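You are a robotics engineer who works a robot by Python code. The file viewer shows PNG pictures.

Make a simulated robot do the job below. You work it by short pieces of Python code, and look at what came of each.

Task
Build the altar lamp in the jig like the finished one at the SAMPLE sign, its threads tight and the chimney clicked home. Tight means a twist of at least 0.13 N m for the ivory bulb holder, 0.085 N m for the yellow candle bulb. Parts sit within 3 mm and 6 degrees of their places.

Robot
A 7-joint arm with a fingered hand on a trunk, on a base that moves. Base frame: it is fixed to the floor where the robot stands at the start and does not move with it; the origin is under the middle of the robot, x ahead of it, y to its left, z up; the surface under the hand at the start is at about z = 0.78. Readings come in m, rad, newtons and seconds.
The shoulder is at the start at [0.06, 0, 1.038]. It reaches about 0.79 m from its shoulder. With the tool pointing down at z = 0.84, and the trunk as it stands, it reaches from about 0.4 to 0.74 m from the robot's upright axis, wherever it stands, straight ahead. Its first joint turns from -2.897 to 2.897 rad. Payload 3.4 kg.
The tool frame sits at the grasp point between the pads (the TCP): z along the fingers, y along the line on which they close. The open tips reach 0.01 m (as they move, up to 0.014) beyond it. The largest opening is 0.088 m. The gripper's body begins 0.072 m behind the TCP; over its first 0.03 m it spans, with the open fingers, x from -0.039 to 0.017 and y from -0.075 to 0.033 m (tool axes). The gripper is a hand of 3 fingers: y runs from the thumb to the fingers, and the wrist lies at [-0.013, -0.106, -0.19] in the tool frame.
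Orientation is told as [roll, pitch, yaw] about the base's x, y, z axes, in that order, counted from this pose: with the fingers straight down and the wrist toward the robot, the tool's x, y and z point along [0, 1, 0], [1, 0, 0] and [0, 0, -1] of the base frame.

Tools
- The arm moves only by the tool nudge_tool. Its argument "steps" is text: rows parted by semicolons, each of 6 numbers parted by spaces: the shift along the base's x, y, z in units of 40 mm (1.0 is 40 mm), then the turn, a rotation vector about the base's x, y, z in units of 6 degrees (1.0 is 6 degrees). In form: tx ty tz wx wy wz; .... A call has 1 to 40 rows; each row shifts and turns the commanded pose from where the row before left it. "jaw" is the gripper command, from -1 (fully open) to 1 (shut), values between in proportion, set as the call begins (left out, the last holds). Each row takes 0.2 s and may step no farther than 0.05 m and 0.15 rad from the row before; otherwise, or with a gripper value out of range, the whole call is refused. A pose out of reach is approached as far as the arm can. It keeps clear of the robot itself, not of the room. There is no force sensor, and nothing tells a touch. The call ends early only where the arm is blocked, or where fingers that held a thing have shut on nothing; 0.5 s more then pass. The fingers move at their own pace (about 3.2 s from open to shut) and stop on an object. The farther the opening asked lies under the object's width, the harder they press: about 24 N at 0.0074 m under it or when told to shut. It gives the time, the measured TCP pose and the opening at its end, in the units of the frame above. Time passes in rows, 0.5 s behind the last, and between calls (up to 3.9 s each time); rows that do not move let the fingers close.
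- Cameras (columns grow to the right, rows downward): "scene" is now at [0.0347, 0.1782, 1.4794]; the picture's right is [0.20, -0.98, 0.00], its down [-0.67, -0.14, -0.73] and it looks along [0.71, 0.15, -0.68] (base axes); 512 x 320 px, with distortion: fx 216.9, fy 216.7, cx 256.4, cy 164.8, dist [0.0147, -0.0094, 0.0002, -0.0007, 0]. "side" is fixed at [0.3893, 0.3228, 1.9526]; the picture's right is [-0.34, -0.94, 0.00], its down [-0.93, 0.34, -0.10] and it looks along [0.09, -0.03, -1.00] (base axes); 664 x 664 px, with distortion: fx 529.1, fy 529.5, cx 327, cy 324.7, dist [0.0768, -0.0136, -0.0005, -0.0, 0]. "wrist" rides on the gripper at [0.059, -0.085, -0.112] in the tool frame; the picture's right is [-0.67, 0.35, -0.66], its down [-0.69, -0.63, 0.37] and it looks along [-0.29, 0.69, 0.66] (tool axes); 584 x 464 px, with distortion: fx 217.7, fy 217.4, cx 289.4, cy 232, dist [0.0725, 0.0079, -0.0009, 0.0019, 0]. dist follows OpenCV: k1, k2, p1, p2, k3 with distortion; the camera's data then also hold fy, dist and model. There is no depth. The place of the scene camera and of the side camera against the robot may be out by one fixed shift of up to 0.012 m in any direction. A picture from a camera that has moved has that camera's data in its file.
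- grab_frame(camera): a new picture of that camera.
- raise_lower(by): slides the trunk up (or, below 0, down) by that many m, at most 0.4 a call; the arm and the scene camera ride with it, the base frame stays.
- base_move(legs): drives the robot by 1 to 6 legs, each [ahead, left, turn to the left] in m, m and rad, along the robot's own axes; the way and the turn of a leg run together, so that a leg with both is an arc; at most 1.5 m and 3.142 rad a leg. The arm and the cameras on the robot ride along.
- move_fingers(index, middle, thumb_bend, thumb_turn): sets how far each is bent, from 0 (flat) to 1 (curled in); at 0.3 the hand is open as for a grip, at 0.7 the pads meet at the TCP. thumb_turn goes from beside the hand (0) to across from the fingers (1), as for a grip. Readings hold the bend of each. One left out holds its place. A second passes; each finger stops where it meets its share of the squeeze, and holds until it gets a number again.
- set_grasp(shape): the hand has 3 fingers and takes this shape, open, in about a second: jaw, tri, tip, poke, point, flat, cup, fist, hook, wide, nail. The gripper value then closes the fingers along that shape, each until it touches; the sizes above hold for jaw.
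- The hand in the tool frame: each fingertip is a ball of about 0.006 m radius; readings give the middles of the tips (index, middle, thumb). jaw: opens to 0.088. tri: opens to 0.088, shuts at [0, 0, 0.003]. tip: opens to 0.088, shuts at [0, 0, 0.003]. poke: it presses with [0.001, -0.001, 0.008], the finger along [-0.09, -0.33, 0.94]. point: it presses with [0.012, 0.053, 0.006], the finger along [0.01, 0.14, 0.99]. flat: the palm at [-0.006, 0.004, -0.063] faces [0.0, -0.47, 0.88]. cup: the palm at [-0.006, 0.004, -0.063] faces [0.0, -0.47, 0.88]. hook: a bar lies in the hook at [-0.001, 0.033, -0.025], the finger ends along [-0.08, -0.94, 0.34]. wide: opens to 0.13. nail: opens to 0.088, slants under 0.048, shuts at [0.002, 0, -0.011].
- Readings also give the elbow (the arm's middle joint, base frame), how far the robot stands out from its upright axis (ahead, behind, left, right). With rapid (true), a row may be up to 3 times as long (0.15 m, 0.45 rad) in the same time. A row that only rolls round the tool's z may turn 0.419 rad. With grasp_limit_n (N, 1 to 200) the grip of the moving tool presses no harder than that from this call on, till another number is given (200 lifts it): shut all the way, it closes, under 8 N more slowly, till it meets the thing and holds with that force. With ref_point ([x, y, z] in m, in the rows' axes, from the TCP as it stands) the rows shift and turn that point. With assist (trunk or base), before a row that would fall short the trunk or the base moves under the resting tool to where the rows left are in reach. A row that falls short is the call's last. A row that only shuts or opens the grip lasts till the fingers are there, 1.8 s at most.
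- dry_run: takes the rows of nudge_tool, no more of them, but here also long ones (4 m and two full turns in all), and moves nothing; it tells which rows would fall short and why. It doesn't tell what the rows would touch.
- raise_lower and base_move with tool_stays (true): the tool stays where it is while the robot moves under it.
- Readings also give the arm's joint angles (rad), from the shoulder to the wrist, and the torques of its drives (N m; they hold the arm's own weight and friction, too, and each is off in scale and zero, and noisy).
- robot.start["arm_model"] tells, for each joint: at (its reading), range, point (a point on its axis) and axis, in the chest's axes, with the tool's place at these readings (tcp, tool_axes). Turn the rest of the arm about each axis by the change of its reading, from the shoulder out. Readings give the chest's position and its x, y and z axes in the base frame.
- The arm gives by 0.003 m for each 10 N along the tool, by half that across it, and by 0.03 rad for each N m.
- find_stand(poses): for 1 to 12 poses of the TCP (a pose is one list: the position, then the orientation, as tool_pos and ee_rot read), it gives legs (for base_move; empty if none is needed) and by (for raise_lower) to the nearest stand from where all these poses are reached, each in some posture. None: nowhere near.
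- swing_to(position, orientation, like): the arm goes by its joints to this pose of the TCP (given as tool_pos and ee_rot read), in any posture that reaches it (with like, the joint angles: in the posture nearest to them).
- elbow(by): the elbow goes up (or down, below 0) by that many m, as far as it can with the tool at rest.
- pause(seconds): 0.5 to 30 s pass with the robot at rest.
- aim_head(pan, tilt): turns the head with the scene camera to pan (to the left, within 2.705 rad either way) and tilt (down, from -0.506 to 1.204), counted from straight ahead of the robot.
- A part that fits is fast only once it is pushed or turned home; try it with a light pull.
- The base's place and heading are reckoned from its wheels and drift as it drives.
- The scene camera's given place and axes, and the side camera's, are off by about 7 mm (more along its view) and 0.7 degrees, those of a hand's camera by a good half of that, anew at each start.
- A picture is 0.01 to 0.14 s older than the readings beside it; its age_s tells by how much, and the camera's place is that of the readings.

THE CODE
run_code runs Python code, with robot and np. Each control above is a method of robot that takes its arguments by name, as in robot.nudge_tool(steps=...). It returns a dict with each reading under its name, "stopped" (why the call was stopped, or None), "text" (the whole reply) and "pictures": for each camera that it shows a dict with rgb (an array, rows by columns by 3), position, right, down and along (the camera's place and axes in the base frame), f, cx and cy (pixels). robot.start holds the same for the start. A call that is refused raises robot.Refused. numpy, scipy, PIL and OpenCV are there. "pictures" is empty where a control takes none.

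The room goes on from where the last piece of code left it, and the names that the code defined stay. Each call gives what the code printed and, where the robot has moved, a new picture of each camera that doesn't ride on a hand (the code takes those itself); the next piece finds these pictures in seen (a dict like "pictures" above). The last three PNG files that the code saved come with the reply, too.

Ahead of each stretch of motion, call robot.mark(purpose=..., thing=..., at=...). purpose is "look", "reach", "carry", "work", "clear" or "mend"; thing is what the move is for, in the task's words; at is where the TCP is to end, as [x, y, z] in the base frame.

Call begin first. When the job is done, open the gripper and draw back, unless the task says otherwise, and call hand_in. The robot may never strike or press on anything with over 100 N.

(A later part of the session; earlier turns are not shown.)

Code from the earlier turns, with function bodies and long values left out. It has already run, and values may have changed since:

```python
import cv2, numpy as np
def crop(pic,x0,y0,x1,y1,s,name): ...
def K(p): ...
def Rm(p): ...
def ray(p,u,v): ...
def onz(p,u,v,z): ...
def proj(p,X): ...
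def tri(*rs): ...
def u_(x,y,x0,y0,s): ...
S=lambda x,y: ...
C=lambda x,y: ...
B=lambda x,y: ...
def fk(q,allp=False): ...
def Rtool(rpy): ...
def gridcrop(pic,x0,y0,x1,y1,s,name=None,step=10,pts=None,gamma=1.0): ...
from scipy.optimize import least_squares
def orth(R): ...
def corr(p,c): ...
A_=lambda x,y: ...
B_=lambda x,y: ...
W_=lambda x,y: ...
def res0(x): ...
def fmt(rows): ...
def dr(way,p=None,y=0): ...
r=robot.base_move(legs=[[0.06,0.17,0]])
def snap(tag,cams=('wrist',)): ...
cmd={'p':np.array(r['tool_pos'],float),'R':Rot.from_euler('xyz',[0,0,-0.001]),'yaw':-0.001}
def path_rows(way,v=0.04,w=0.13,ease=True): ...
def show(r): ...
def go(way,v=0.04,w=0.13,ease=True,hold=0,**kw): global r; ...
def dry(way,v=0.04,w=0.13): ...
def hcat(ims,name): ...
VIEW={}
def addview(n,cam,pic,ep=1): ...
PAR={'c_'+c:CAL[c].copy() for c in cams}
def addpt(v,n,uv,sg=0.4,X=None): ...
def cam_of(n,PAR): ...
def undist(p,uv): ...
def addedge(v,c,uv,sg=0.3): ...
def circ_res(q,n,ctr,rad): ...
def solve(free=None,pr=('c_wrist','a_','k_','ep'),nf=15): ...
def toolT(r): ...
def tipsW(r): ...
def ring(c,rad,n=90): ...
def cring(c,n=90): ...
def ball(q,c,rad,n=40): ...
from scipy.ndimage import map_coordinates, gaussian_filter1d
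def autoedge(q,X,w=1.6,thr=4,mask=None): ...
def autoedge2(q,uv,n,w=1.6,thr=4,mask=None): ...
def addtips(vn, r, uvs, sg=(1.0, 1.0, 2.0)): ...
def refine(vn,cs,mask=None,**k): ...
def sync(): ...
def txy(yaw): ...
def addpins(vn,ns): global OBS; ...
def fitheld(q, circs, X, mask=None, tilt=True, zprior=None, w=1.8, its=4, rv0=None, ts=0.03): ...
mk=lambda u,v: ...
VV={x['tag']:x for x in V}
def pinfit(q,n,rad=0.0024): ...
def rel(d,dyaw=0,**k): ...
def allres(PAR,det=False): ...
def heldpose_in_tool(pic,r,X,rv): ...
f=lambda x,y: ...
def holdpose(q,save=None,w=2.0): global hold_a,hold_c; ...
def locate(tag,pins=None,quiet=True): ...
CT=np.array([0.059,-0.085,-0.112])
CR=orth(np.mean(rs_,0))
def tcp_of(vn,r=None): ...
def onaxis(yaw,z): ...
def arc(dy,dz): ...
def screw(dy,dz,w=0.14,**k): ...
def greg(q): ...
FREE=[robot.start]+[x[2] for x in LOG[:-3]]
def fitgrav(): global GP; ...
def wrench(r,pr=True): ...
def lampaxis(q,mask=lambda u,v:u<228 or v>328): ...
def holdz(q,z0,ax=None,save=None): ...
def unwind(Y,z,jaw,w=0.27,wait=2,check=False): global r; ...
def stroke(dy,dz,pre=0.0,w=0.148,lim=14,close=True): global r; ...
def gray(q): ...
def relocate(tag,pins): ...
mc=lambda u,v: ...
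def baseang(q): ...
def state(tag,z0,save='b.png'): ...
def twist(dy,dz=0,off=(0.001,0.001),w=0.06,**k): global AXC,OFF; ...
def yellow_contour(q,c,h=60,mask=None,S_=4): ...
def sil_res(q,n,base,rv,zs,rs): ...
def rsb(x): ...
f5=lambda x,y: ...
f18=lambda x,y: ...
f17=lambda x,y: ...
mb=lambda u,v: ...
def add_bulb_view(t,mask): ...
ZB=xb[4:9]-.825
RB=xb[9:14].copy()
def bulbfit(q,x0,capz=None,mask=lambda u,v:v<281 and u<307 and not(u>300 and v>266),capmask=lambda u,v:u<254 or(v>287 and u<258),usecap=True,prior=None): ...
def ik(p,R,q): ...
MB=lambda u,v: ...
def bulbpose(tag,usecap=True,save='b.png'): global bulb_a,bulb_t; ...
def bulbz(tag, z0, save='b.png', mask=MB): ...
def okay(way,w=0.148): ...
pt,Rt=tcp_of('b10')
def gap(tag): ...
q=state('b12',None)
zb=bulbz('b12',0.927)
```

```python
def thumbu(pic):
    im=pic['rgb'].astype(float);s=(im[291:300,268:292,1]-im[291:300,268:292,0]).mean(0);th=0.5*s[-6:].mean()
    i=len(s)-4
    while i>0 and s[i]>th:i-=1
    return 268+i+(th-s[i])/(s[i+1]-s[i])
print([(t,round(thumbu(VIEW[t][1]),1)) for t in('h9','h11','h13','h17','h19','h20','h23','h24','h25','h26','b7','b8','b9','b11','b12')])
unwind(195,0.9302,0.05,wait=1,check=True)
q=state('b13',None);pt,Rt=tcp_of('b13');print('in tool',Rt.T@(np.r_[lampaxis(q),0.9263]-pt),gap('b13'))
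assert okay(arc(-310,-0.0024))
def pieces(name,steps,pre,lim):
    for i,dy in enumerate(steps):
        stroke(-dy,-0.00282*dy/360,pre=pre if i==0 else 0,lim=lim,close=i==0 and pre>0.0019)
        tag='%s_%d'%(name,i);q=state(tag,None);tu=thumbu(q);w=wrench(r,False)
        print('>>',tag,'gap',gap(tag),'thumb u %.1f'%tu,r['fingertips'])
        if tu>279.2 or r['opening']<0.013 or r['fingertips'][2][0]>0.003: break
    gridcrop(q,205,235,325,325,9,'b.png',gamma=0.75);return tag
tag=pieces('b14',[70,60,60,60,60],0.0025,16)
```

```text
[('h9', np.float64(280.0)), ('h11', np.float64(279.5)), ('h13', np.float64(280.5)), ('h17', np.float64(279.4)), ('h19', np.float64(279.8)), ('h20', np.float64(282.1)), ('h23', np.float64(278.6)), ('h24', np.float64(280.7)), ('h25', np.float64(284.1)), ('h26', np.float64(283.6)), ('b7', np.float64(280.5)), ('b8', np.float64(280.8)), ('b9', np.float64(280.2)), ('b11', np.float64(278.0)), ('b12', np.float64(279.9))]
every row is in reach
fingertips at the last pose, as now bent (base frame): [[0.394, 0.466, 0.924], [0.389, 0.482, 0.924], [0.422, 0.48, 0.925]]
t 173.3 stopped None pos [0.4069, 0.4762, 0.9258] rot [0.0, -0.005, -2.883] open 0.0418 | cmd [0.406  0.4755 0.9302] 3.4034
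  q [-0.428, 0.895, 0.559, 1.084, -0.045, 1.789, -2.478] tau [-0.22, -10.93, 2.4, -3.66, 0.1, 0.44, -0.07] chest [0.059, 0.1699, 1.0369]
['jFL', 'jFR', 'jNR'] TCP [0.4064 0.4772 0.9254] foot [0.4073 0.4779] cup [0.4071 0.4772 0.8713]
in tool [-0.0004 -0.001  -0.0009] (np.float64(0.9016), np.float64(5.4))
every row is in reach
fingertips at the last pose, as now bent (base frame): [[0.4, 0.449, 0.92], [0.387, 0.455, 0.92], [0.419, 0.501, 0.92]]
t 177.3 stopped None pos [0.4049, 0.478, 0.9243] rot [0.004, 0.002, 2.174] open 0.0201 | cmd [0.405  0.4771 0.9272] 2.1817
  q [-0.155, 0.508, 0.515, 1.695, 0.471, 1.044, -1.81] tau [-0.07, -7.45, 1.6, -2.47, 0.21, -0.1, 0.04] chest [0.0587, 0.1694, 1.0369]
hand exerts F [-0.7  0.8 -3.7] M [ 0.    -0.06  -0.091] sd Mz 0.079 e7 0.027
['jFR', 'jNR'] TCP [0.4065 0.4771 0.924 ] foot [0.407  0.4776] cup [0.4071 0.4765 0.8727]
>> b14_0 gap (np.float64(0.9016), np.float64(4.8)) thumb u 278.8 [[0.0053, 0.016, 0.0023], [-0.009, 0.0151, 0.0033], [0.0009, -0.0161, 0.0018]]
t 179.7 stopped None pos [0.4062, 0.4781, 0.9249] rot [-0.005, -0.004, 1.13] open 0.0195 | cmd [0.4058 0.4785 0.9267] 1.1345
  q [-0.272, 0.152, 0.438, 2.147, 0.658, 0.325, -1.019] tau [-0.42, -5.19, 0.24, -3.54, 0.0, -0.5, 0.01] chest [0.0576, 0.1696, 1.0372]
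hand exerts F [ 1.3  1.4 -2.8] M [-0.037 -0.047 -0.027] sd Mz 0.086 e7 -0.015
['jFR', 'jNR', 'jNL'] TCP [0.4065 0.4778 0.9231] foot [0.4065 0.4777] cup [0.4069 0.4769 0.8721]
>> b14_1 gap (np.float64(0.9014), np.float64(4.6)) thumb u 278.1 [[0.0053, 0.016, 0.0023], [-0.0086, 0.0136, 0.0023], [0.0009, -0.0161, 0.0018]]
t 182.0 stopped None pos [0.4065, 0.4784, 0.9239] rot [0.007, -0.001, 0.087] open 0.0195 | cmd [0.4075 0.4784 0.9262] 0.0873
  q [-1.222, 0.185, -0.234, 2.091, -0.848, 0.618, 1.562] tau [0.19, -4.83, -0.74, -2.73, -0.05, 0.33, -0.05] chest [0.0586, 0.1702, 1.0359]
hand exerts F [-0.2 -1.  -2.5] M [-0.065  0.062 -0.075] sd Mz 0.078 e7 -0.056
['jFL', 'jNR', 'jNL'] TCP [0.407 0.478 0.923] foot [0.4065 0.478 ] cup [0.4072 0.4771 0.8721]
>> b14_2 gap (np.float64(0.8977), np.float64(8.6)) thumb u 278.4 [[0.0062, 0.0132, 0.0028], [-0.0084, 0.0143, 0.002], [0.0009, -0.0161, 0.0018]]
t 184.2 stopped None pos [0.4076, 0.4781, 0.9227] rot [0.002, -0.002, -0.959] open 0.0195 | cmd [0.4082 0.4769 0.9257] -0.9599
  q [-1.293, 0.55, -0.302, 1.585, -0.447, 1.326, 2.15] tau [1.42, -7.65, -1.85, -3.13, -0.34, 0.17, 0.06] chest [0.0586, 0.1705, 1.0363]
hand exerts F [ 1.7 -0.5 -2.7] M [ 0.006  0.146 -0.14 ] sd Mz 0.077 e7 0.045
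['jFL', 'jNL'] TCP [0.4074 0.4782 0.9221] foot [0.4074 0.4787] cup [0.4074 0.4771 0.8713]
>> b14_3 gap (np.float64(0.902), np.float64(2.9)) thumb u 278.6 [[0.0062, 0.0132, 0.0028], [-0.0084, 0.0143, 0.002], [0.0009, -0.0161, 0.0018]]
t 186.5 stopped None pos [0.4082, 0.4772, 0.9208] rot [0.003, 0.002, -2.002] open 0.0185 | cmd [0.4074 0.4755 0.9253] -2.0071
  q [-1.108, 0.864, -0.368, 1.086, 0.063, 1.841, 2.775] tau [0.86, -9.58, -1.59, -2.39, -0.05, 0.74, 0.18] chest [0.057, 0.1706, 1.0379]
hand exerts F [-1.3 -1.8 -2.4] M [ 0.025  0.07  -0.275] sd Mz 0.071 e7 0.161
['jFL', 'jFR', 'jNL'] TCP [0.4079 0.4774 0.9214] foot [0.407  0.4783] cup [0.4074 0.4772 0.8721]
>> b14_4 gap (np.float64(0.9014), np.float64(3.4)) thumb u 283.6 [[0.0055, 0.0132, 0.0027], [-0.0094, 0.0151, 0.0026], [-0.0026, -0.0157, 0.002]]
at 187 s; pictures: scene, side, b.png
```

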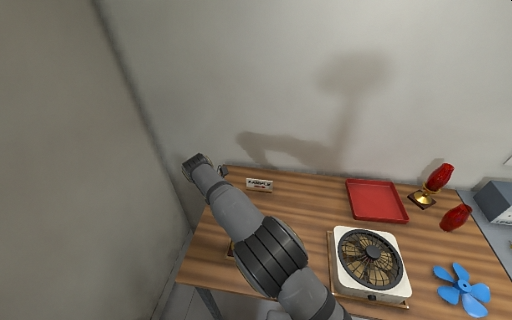

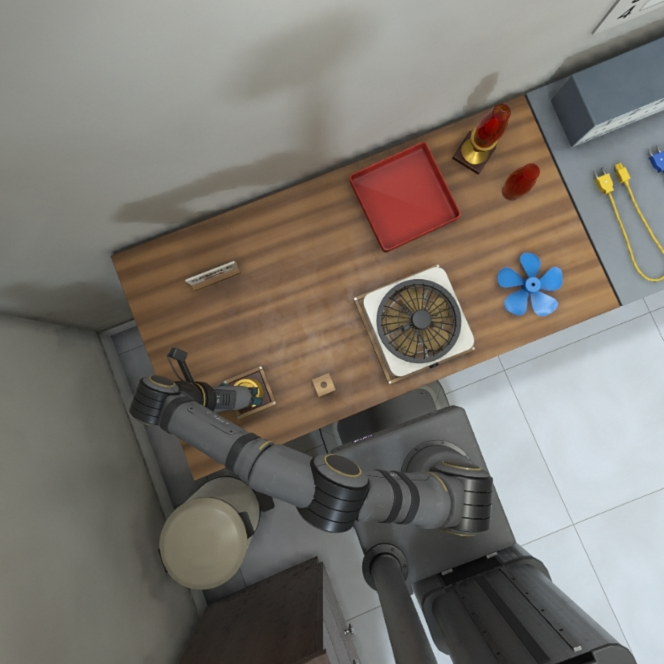

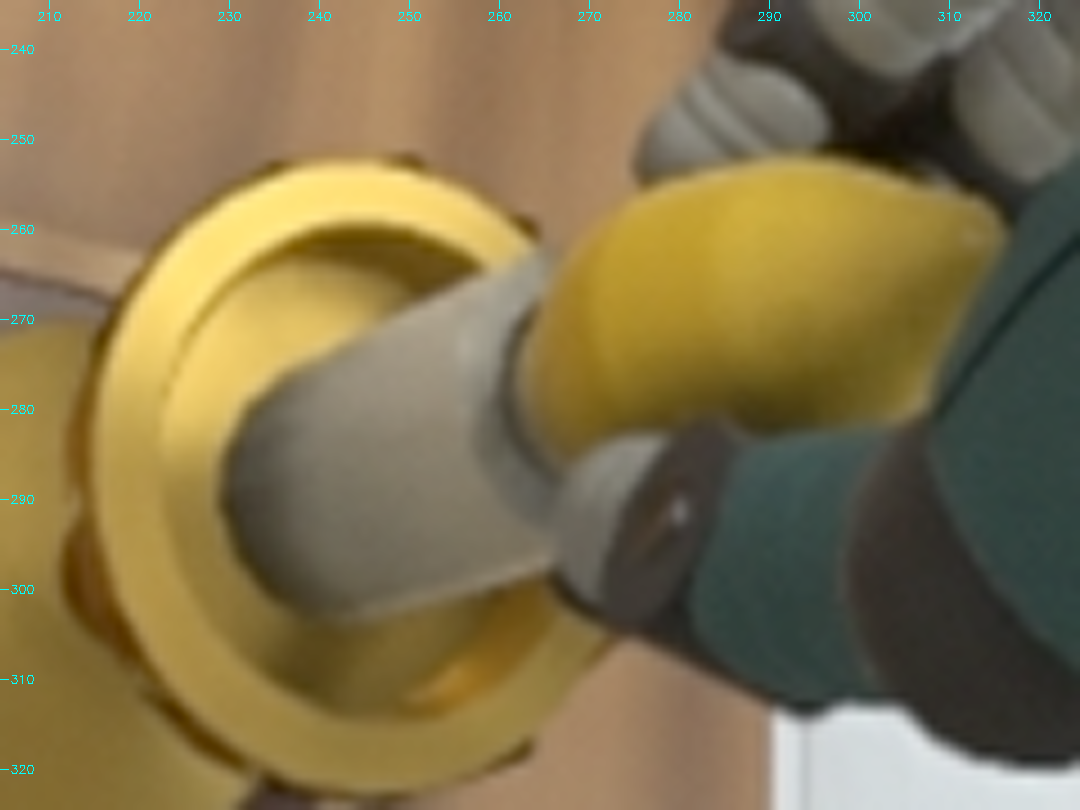

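```python
r=robot.pause(seconds=0.5);show(r);wrench(r)
def cam_at(p,yaw):
    R=Rtool([0,0,np.radians(yaw)]);pic=dict(VIEW['h5'][1]);pic['position']=np.array(p)+R@CT;pic['right'],pic['down'],pic['along']=(R@CR).T;return corr(pic,PAR['c_wrist'])
Cc=PAR['p_chim'];print(Cc,PAR['p_sL'],PAR['p_sN'])
qs=cam_of('side',PAR);addview('s2','scene',VV['way1']['scene']);PAR['v_s2']=PAR['v_s1'].copy();q2=cam_of('s2',PAR)
St=tri(ray(qs,*B(491,193)),ray(q2,*u_(578,165,390,150,10)));print(St);St=St[0]
pts=[]
for p_,y_ in [((0.56,-0.05,0.975),-50),((0.585,-0.15,0.96),-45),((0.61,-0.195,0.94),-40),((0.635,-0.226,0.915),-37)]:
    qq=cam_at(p_,y_);pts.append(np.vstack([proj(qq,[[*Cc[:2],z] for z in np.linspace(.78,.89,8)]),proj(qq,[[*St[:2],z] for z in np.linspace(.78,.97,12)])]))
gridcrop(VIEW['h1'][1],0,0,584,464,2,'a.png',20,pts=pts)
gridcrop(VIEW['w1'][1],300,330,380,390,12,'b.png',gamma=0.7)
```

```text
t 187.0 stopped None pos [0.4081, 0.4771, 0.9208] rot [0.003, 0.002, -2.002] open 0.0175 | cmd [0.4074 0.4755 0.9253] -2.0071
  q [-1.108, 0.864, -0.368, 1.087, 0.063, 1.841, 2.773] tau [0.38, -9.95, -1.37, -2.16, -0.13, 0.58, 0.15] chest [0.0569, 0.1706, 1.0379]
hand exerts F [-1.4 -1.7 -2.8] M [ 0.022 -0.02  -0.168] sd Mz 0.071 e7 0.129
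[ 0.6353 -0.2274  0.892 ] [ 0.7528 -0.1293  0.7796] [ 0.6979 -0.1716  0.7796]
(array([ 0.7453, -0.1778,  0.9667]), [np.float64(3.8332334088163104e-05), np.float64(3.833233408796279e-05)])
at 187 s; pictures: scene, side, a.png, b.png
```

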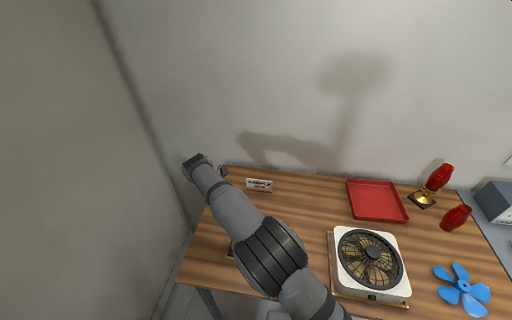

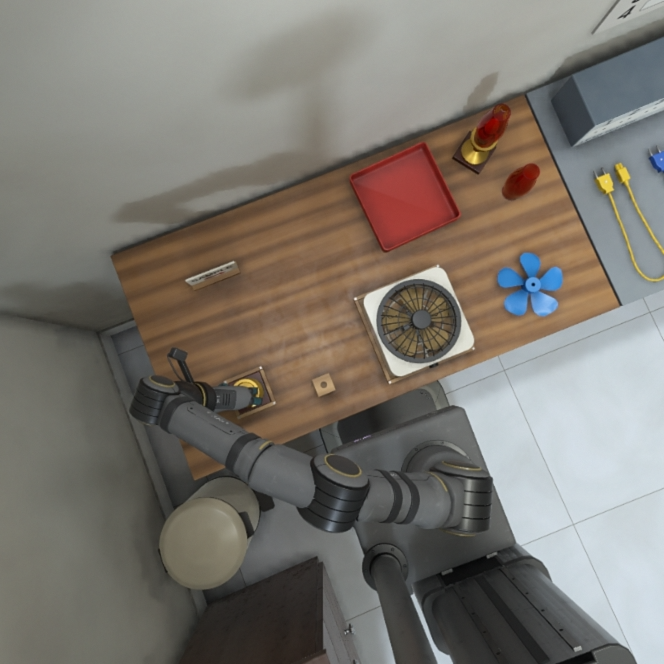

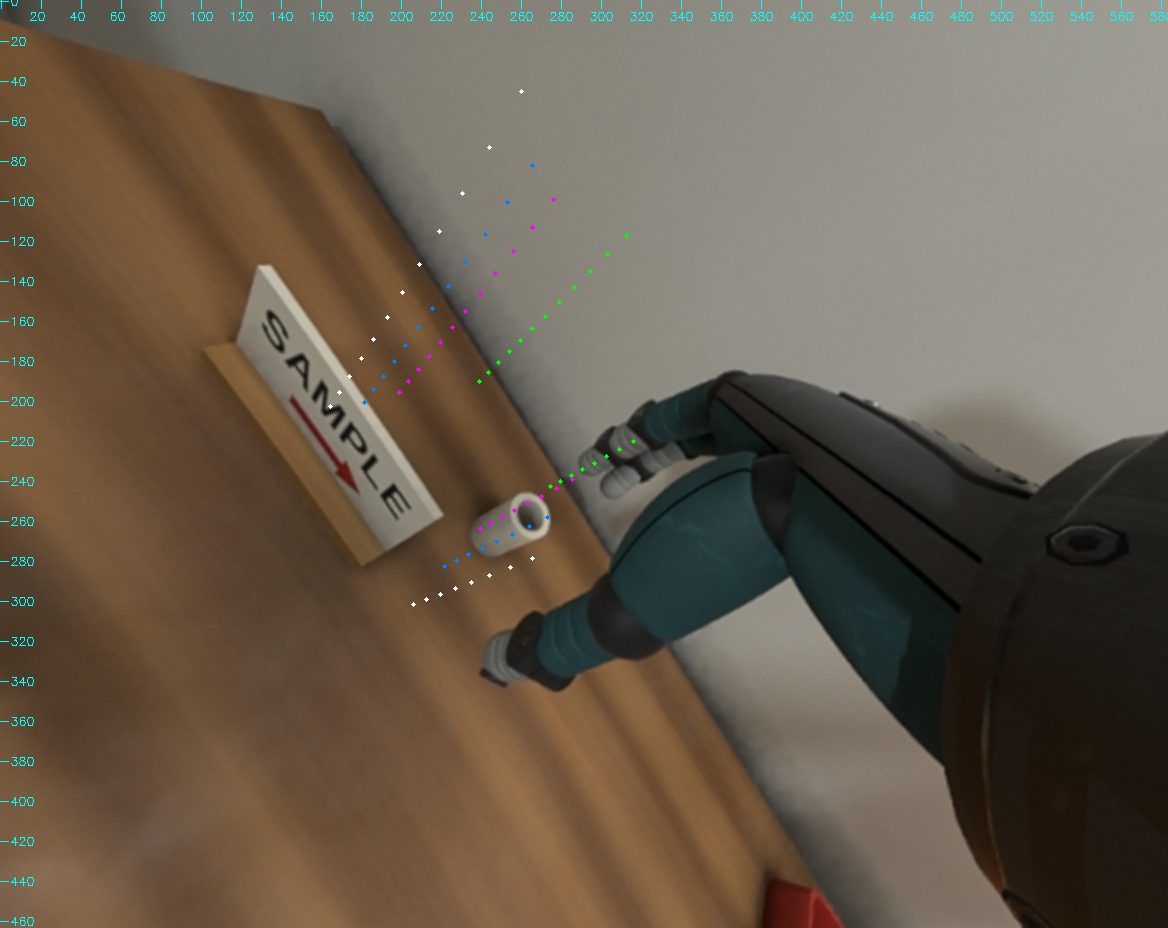

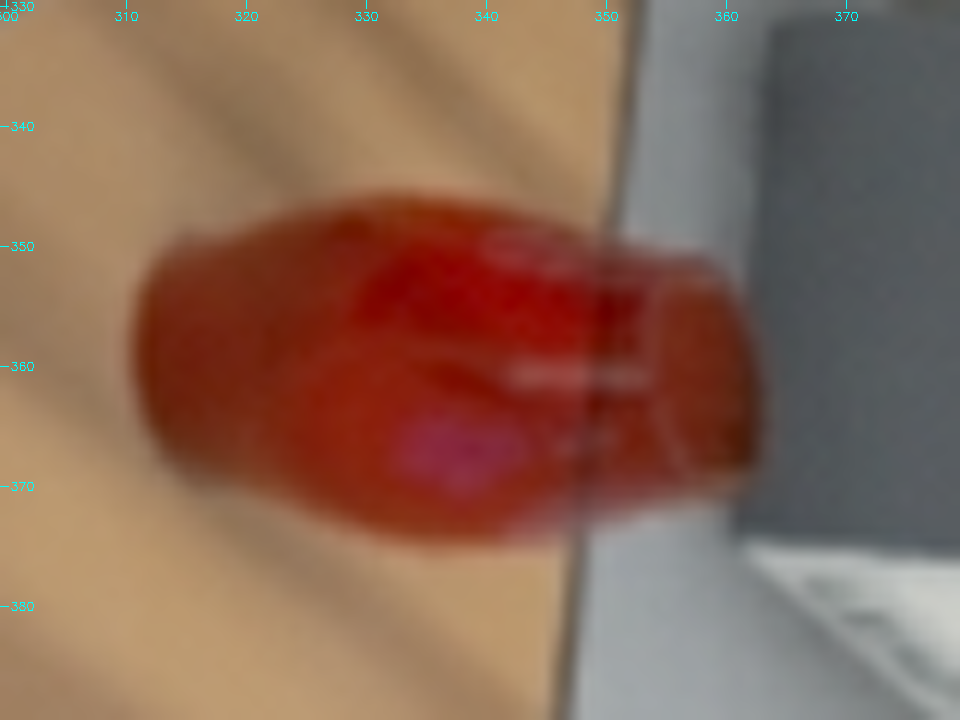

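```python
cmd['p']=cmd['p']+[0.0005,0.0015,-0.0045];p=cmd['p'].copy();y=np.degrees(cmd['yaw'])
robot.mark(purpose='clear',thing='yellow candle bulb',at=[float(p[0]),float(p[1]),0.965])
go([[p[0],p[1],p[2]+0.001,y]],jaw=-0.5,hold=1)
assert r['opening']>0.027
q=state('b15',None);print(gap('b15'));gridcrop(q,205,235,325,325,7,'c.png',gamma=0.75)
robot.mark(purpose='reach',thing='red chimney',at=[0.635,-0.227,0.868])
way=[[p[0],p[1],0.962,y+5],[0.42,0.45,0.978,-100],[0.48,0.33,0.985,-75],[0.55,0.08,0.98,-52],[0.585,-0.15,0.96,-45]]
t=robot.dry_run(steps=fmt(path_rows(way+[[0.635,-0.227,0.915,-37],[0.635,-0.227,0.86,-37]],v=0.042)[0]))['text'];print(t);assert t.startswith('every')
go(way,v=0.042);FREE.append(r)
v=snap('k1');addview('k1','wrist',v['wrist']);q=cam_of('k1',PAR)
gridcrop(q,150,70,330,300,5,'b.png',gamma=0.75)
```

```text
t 188.0 stopped None pos [0.4073, 0.477, 0.9203] rot [0.002, 0.001, -2.012] open 0.0349 | cmd [0.4079 0.477  0.9218] -2.0071
  q [-1.11, 0.864, -0.368, 1.091, 0.068, 1.841, 2.782] tau [0.23, -11.62, -1.45, -3.7, -0.22, 0.41, -0.01] chest [0.0569, 0.1704, 1.0379]
['jFL', 'jFR', 'jNL'] TCP [0.4069 0.4765 0.9205] foot [0.4071 0.4783] cup [0.4072 0.477  0.8714]
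(np.float64(0.9013), np.float64(3.2))
every row is in reach
fingertips at the last pose, as now bent (base frame): [[0.667, -0.248, 0.855], [0.659, -0.259, 0.857], [0.603, -0.207, 0.857]]
t 192.7 stopped None pos [0.5864, -0.1503, 0.9565] rot [-0.002, -0.004, -0.785] open 0.0648 | cmd [ 0.585 -0.15   0.96 ] -0.7854
  q [0.337, 0.555, -0.335, 1.466, 0.086, 0.51, 0.157] tau [0.49, -9.93, -1.02, -4.07, -0.03, -0.59, -0.01] chest [0.059, 0.1698, 1.0372]
at 193 s; pictures: scene, side, c.png, b.png
```

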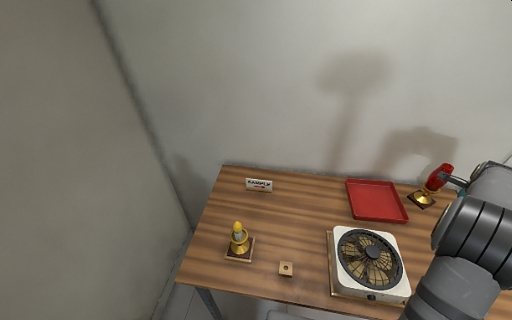

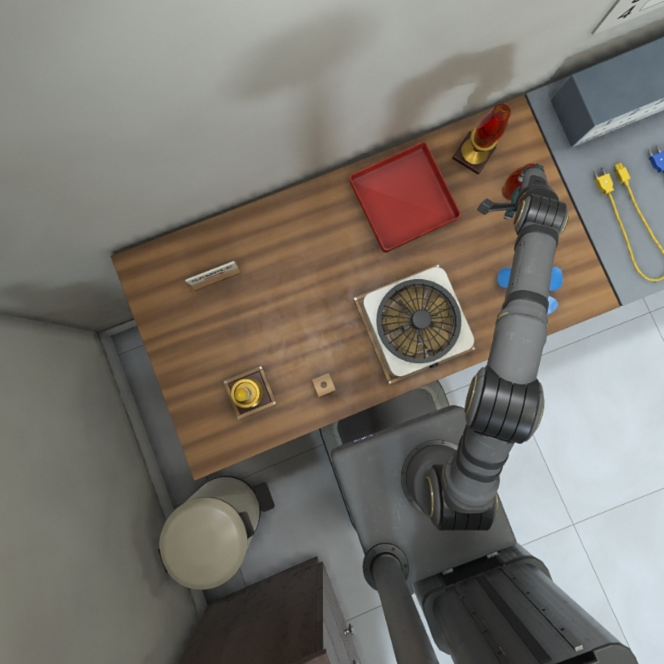

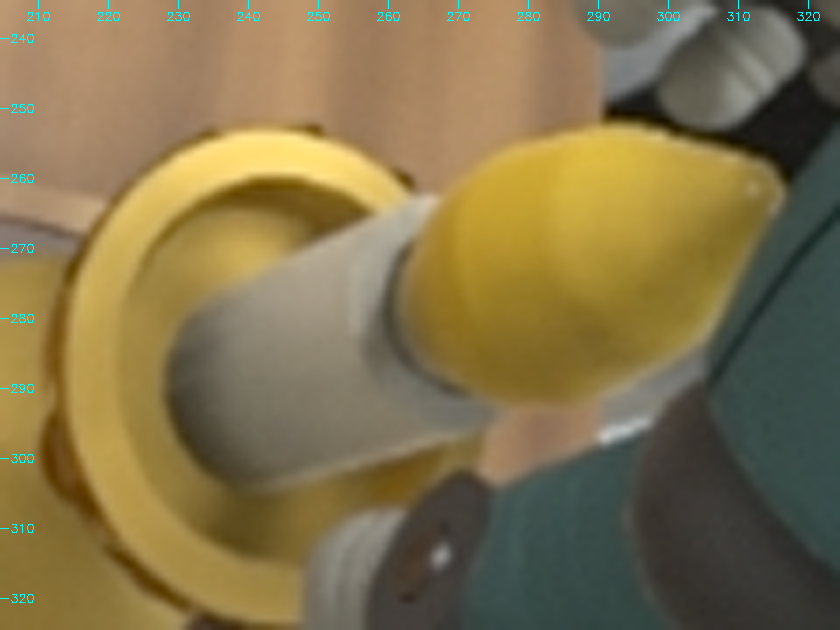

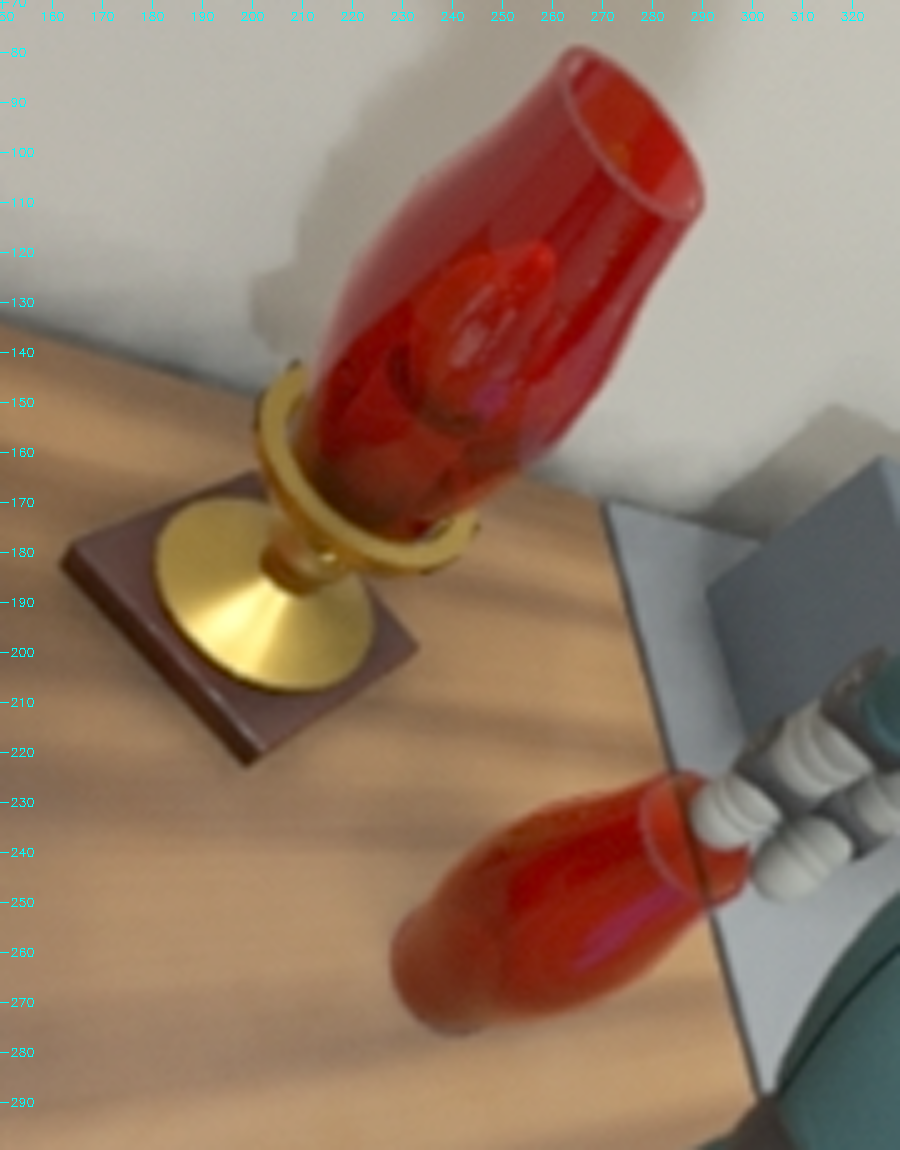

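```python
def red_contour(q,c,h=90,mask=None,S_=4,th=0.55):
    u,v_=proj(q,c)[0];x0,y0=max(0,int(u-h)),max(0,int(v_-h));im=q['rgb'][y0:y0+2*h,x0:x0+2*h].astype(np.float32)
    im=cv2.resize(im,None,fx=S_,fy=S_,interpolation=cv2.INTER_CUBIC)
    m=((im[...,1]/(im[...,0]+1)<th)&(im[...,0]>25)).astype(np.uint8)
    m=cv2.morphologyEx(cv2.morphologyEx(m,cv2.MORPH_CLOSE,np.ones((11,11),np.uint8)),cv2.MORPH_OPEN,cv2.getStructuringElement(cv2.MORPH_ELLIPSE,(17,17)))
    cs=cv2.findContours(m,cv2.RETR_EXTERNAL,cv2.CHAIN_APPROX_NONE)[0]
    pc=((u-x0+.5)*S_,(v_-y0+.5)*S_);c=max(cs,key=lambda c:cv2.pointPolygonTest(c,pc,True))[:,0].astype(float)
    c=gaussian_filter1d(c,5,axis=0,mode='wrap');t=np.roll(c,-2,0)-np.roll(c,2,0);n=np.c_[t[:,1],-t[:,0]];n/=np.linalg.norm(n,axis=1)[:,None]
    uv=(c+.5)/S_-.5+[x0,y0]
    return autoedge2(q,uv[::6],n[::6],w=1.5,mask=mask)
CE={}
cm=np.r_[Cc[:2],0.84]
for t,m in [('k1',lambda u,v:not(u>286 and v<245)),('w1',None),('side',None),('s2',None)]:
    q=cam_of(t,PAR);e=red_contour(q,cm,mask=m,h=60 if t in('k1','w1') else 25);CE[t]=(e,undist(q,e))
FR=np.array([0,.1,.25,.4,.55,.7,.85,1.]);rc0=np.array([.0195,.0195,.024,.028,.028,.024,.019,.018])
def fitchim(x0):
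    ts=list(CE)
    def rs(x):
        o=[(x[2:3]-0.7797)/0.001,(x[4:12]-rc0)/0.004]
        for i,t in enumerate(ts):
            q=dict(cam_of(t,PAR));d=x[12+3*i:15+3*i];q['position']=q['position']+d
            o+=[sil_res(q,CE[t][1],x[:3],(0,0),FR*x[3],x[4:12])/0.5,d/0.001]
        return np.concatenate(o)
    s=least_squares(rs,np.r_[x0[:12],np.zeros(3*len(ts))],x_scale=.001,loss='soft_l1');print(s.x,np.std(s.fun));return s.x
xc=fitchim(np.r_[Cc[:2],.7797,.112,rc0])
ims=[]
for t,h,s_ in(('k1',42,7),('w1',32,7),('side',25,7)):
    q=cam_of(t,PAR);e=CE[t][0];u,v_=proj(q,cm)[0]
    ims.append(gridcrop(q,u-h,v_-h,u+h,v_+h,s_,gamma=0.75,pts=[e,np.vstack([proj(q,ring([*xc[:2],xc[2]+f_*xc[3]],rr,30)) for f_,rr in zip(FR[[0,3,7]],xc[4:12][[0,3,7]])])]))
hcat(ims,'a.png')
assert np.linalg.norm(xc[:2]-Cc[:2])<0.01 and abs(xc[2]+xc[3]-0.892)<0.01
cmd['p']=cmd['p']+[0.001,0,-0.003]
YC=-37;ex,ey=txy(YC);g=xc[:2]+0.001*ex+0.0007*ey
go([[0.615,-0.2,0.938,-40],[*g,0.913,YC]],v=0.025,jaw=-0.45);FREE.append(r)
v=snap('k2');addview('k2','wrist',v['wrist']);q=cam_of('k2',PAR)
gridcrop(q,110,0,330,350,4,'b.png',gamma=0.75,pts=[np.vstack([proj(q,ring([*xc[:2],xc[2]+f_*xc[3]],rr,30)) for f_,rr in zip(FR[[0,3,7]],xc[4:12][[0,3,7]])])])
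```

```text
[ 0.6352 -0.2266  0.7796  0.1133  0.0204  0.0206  0.0238  0.0262  0.0262
  0.0242  0.0187  0.0172 -0.0025  0.0003 -0.0009  0.      0.0003  0.
  0.0002 -0.0007  0.0003  0.001   0.      0.0005] 0.6631122005365416
t 194.5 stopped None pos [0.6355, -0.2274, 0.9154] rot [0.003, -0.002, -0.647] open 0.0635 | cmd [ 0.6363 -0.2262  0.913 ] -0.6458
  q [0.616, 0.986, -0.141, 0.853, 0.204, 0.665, -0.126] tau [0.31, -12.99, -0.28, -4.36, 0.08, -0.6, -0.05] chest [0.0592, 0.1695, 1.0372]
at 194 s; pictures: scene, side, a.png, b.png
```

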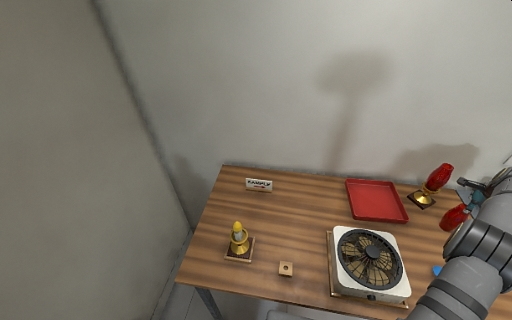

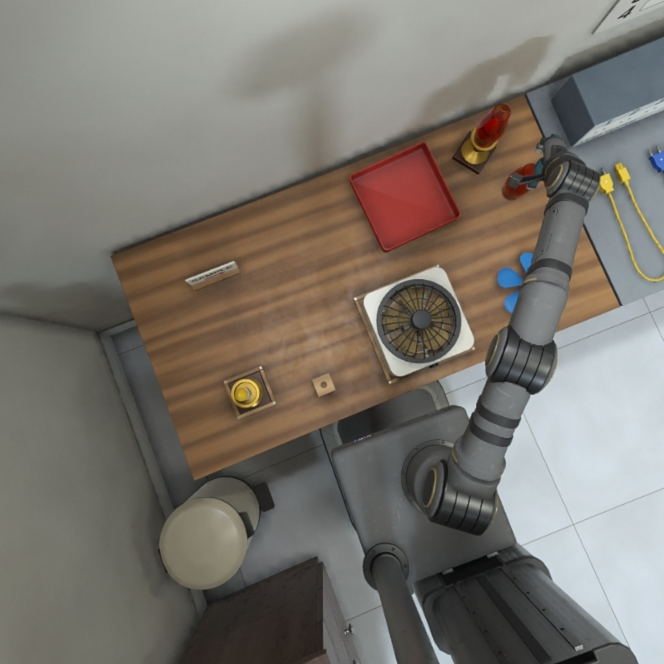

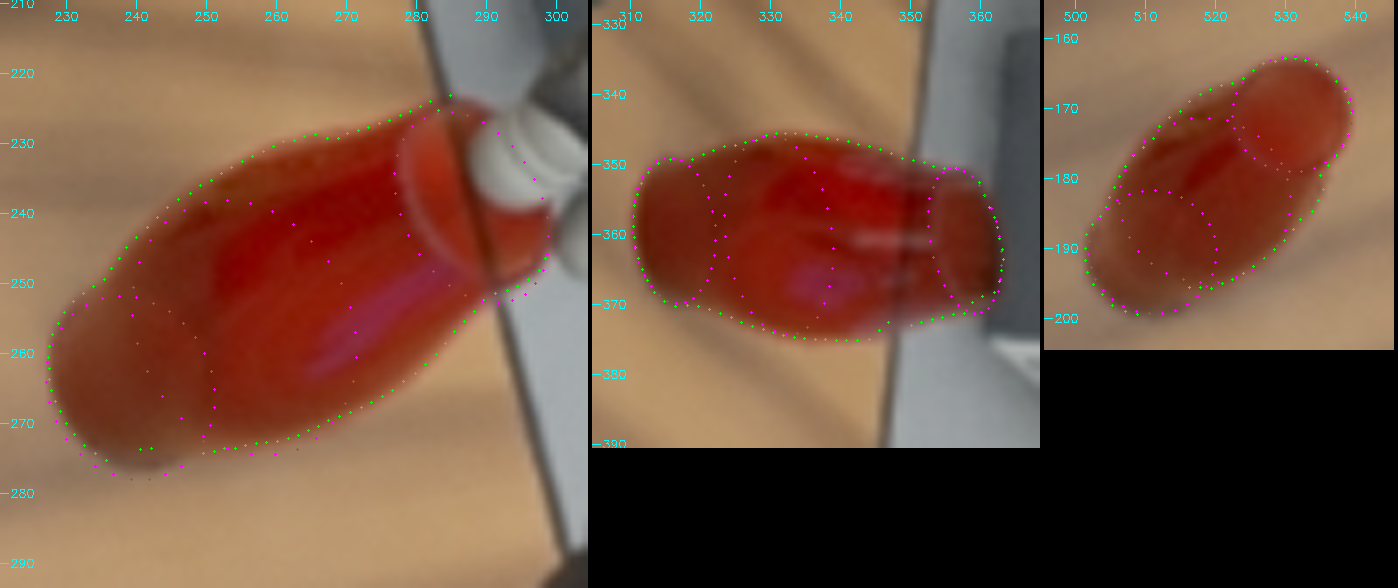

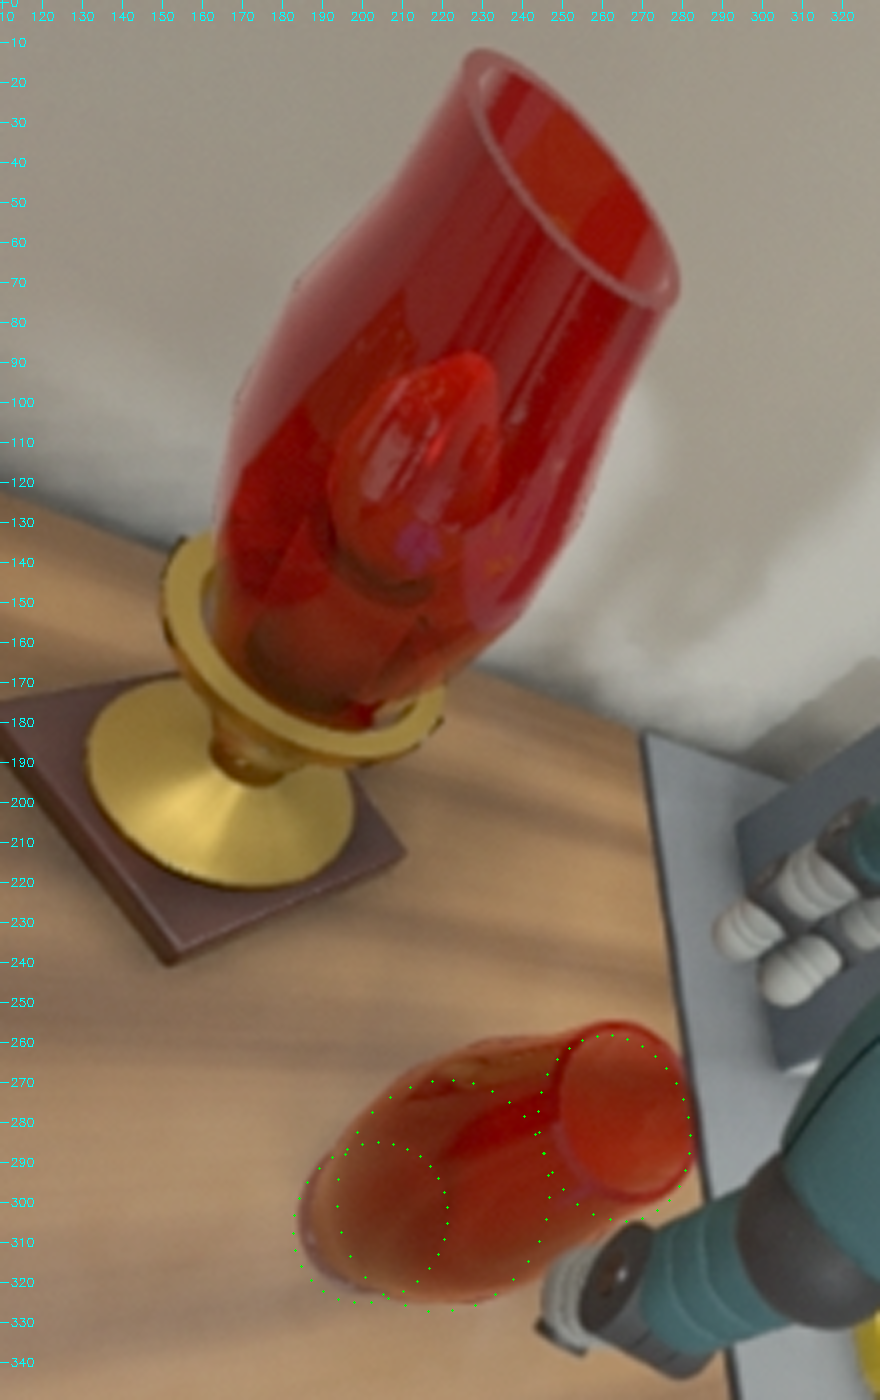

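```python
q=cam_of('k2',PAR);e=red_contour(q,cm,h=70,th=0.6,mask=lambda u,v:not(u<205 and v>312) and not(u>242 and v>306));CE['k2']=(e,undist(q,e))
q=cam_of('k1',PAR);e=red_contour(q,cm,h=60,mask=lambda u,v:not(u>286 and v<245) and not(u<247 and v>268));CE['k1']=(e,undist(q,e))
SE={}
for t,m in(('k1',lambda u,v:v<143 or(u>246 and v<170)),('k2',lambda u,v:v<128 or(u>224 and v<168))):
    q=cam_of(t,PAR);e=red_contour(q,np.r_[St[:2],.93],h=115,th=0.7,mask=m) if False else red_contour(q,np.r_[St[:2],.93],h=115,th=0.62,mask=m);SE[t]=(e,undist(q,e))
f1=lambda L:np.array([u_(x,y,150,70,5) for x,y in L]);f2=lambda L:np.array([u_(x,y,110,0,4) for x,y in L])
SF={'k1':f1([(156,560),(185,505),(200,648),(300,690),(373,625)]),'k2':f2([(88,750),(130,688),(140,845),(260,887),(353,805)])}
SR={'k1':f1([(260,420),(290,495),(400,562),(455,550)]),'k2':f2([(165,595),(210,685),(350,757),(420,735)])}
FR=np.array([0,.1,.25,.4,.5,.6,.7,.85,1.]);rc0=np.array([.0204,.0204,.0238,.0262,.0265,.026,.024,.0187,.0172]);ts=list(CE)
def rs(x):
    rr=x[4:13];o=[(x[2:3]-0.7797)/0.001,(rr-rc0)/0.002,(x[15:16])/0.001,(x[15:16]-(x[2]-.7797))/0.0005]
    for i,t in enumerate(ts):
        q=dict(cam_of(t,PAR));d=x[18+3*i:21+3*i];q['position']=q['position']+d
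        o+=[sil_res(q,CE[t][1],x[:3],(0,0),FR*x[3],rr)/(0.5 if t[0]=='k' else 1),d/(0.0008 if t[0]=='k' else .003)]
        if t in SE:
            o+=[sil_res(q,SE[t][1],np.r_[x[13:15],x[16]+x[15]],(0,0),FR*x[3],rr)/0.6,
                circ_res(q,undist(q,SF[t]),np.r_[x[13:15],PAR['k_foot'][0]+x[15]],PAR['k_foot'][1])/0.3,circ_res(q,undist(q,SR[t]),np.r_[x[13:15],x[17]+x[15]],.0286)/0.4]
    return np.concatenate(o)
s=least_squares(rs,np.r_[xc[:4],rc0,St[:2],0,.86,.8713,np.zeros(3*len(ts))],x_scale=.001,loss='soft_l1');xs=s.x
print('chim',xs[:4],xs[4:13],'sample',xs[13:18],dict(zip(ts,xs[18:].reshape(-1,3))),np.std(s.fun))
HC=xs[3];RC=xs[4:13].copy()
for i,t in enumerate(ts):
    if t[0]=='k':PAR['v_'+t][:3]+=xs[18+3*i:21+3*i]
q=cam_of('k2',PAR)
zb=0.9312-0.0068
gridcrop(q,110,0,330,350,4,'b.png',gamma=0.75,pts=[np.vstack([CE['k2'][0],SE['k2'][0]]),np.vstack([proj(q,ring([*xs[:2],xs[2]+f_*HC],rr,40)) for f_,rr in zip(FR[[0,8]],RC[[0,8]])]),np.vstack([proj(q,ring([*xs[13:15],zb+xs[15]+z],rr,30)) for z,rr in zip(ZB,RB)]+[proj(q,ring([*xs[13:15],.9022+xs[15]],.0125,30))])])
print(tcp_of('k2')[0])
```

```text
chim [ 0.636  -0.2232  0.7749  0.1258] [0.0095 0.0195 0.0219 0.0252 0.0266 0.0258 0.0242 0.0191 0.0167] sample [ 0.7455 -0.1773 -0.0051  0.849   0.8717] {'k1': array([-0.0001, -0.0006,  0.0006]), 'w1': array([0.0024, 0.0004, 0.0047]), 'side': array([ 0.0025, -0.001 ,  0.0005]), 's2': array([ 0.0054, -0.0003,  0.0033]), 'k2': array([-0.0004,  0.0007,  0.0005])} 0.8151098450049897
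[ 0.6364 -0.2276  0.9162]
at 194 s; pictures: b.png
```

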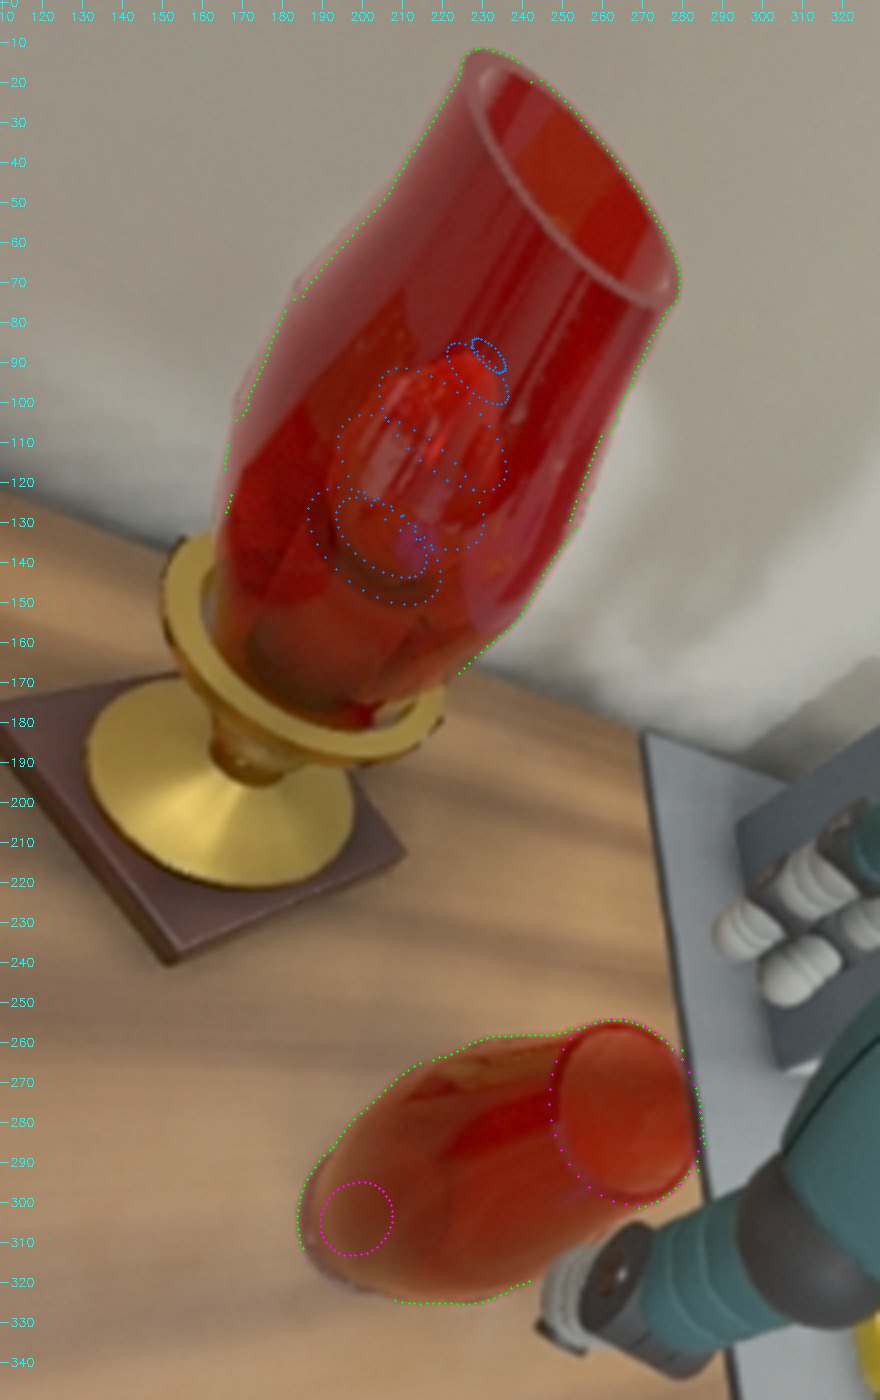

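```python
for t in('k1','k2'):PAR['v_'+t]=np.zeros(6)
rob=lambda z:np.sign(z)*np.sqrt(2*(np.sqrt(1+z*z)-1))
q=cam_of('k2',PAR);TOP2=f2([(557,1100),(575,1040),(570,1155),(605,1190),(645,1201),(680,1187)])
def rs(x):
    rr=x[4:13];o=[(x[2:3]-0.7797)/0.0008,(rr-rc0)/0.002,[(rr[0]-rr[1])/0.0001,(x[17]-.8714)/0.0005]]
    for i,t in enumerate(ts):
        d=x[18+6*i:24+6*i];P_=dict(PAR);P_['v_'+t]=PAR['v_'+t]+d;q=cam_of(t,P_)
        o+=[rob(sil_res(q,CE[t][1],x[:3],(0,0),FR*x[3],rr)/0.4)*(0.5 if t[0]=='k' else 0.3),d/np.repeat([.0009,.0018],3)]
        if t=='k2':o.append(circ_res(q,undist(q,TOP2),np.r_[x[:2],x[2]+x[3]],rr[-1]-0.0005)/0.7)
        if t in SE:
            o+=[0.4*rob(sil_res(q,SE[t][1],np.r_[x[13:15],x[16]+x[15]],(0,0),FR*x[3],rr)/0.5),
                circ_res(q,undist(q,SF[t]),np.r_[x[13:15],PAR['k_foot'][0]+x[15]],PAR['k_foot'][1])/0.3,circ_res(q,undist(q,SR[t]),np.r_[x[13:15],x[17]+x[15]],.0286)/0.4]
    return np.concatenate(o)
s=least_squares(rs,np.r_[xc[:4],rc0,St[:2],0,.86,.8713,np.zeros(6*len(ts))],x_scale=.001);xs=s.x;sg=np.sqrt(np.diag(np.linalg.inv(s.jac.T@s.jac)))
print('chim',xs[:4],xs[4:13],'sample',xs[13:18],dict(zip(ts,xs[18:].reshape(-1,6))),s.cost,sg[:18])
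HC=xs[3];RC=xs[4:13].copy()
for i,t in enumerate(ts):
    if t[0]=='k':PAR['v_'+t]=xs[18+6*i:24+6*i].copy()
q=cam_of('k2',PAR)
gridcrop(q,110,0,330,350,4,'b.png',gamma=0.75,pts=[np.vstack([CE['k2'][0],SE['k2'][0]]),np.vstack([proj(q,ring([*xs[:2],xs[2]+f_*HC],rr,40)) for f_,rr in zip(FR[[0,8]],RC[[0,8]])]),np.vstack([proj(q,ring([*xs[13:15],zb+xs[15]+z],rr,30)) for z,rr in zip(ZB,RB)]+[proj(q,ring([*xs[13:15],.9022+xs[15]],.0125,30))])])
print(tcp_of('k2')[0])
```

```text
chim [ 0.6364 -0.226   0.7802  0.1166] [0.0196 0.0196 0.0242 0.0266 0.0268 0.0259 0.0236 0.0191 0.0169] sample [ 0.7474 -0.1787 -0.0103  0.861   0.8721] {'k1': array([-0.0006, -0.0001, -0.0004, -0.0016,  0.0015, -0.0008]), 'w1': array([ 0.0007,  0.0001,  0.0005, -0.0005, -0.001 ,  0.0011]), 'side': array([ 0.0002, -0.0001,  0.0001, -0.0008, -0.0011,  0.0004]), 's2': array([ 0.0004,  0.0001,  0.0003, -0.0004, -0.0016,  0.001 ]), 'k2': array([-0.0007,  0.    , -0.0011, -0.0005, -0.0001,  0.0006])} 62.80725038963493 [0.0006 0.0008 0.0007 0.001  0.0005 0.0005 0.0004 0.0002 0.0002 0.0002
 0.0002 0.0002 0.0001 0.0008 0.0007 0.001  0.0012 0.0003]
[ 0.6361 -0.2282  0.9146]
at 194 s; pictures: b.png
```

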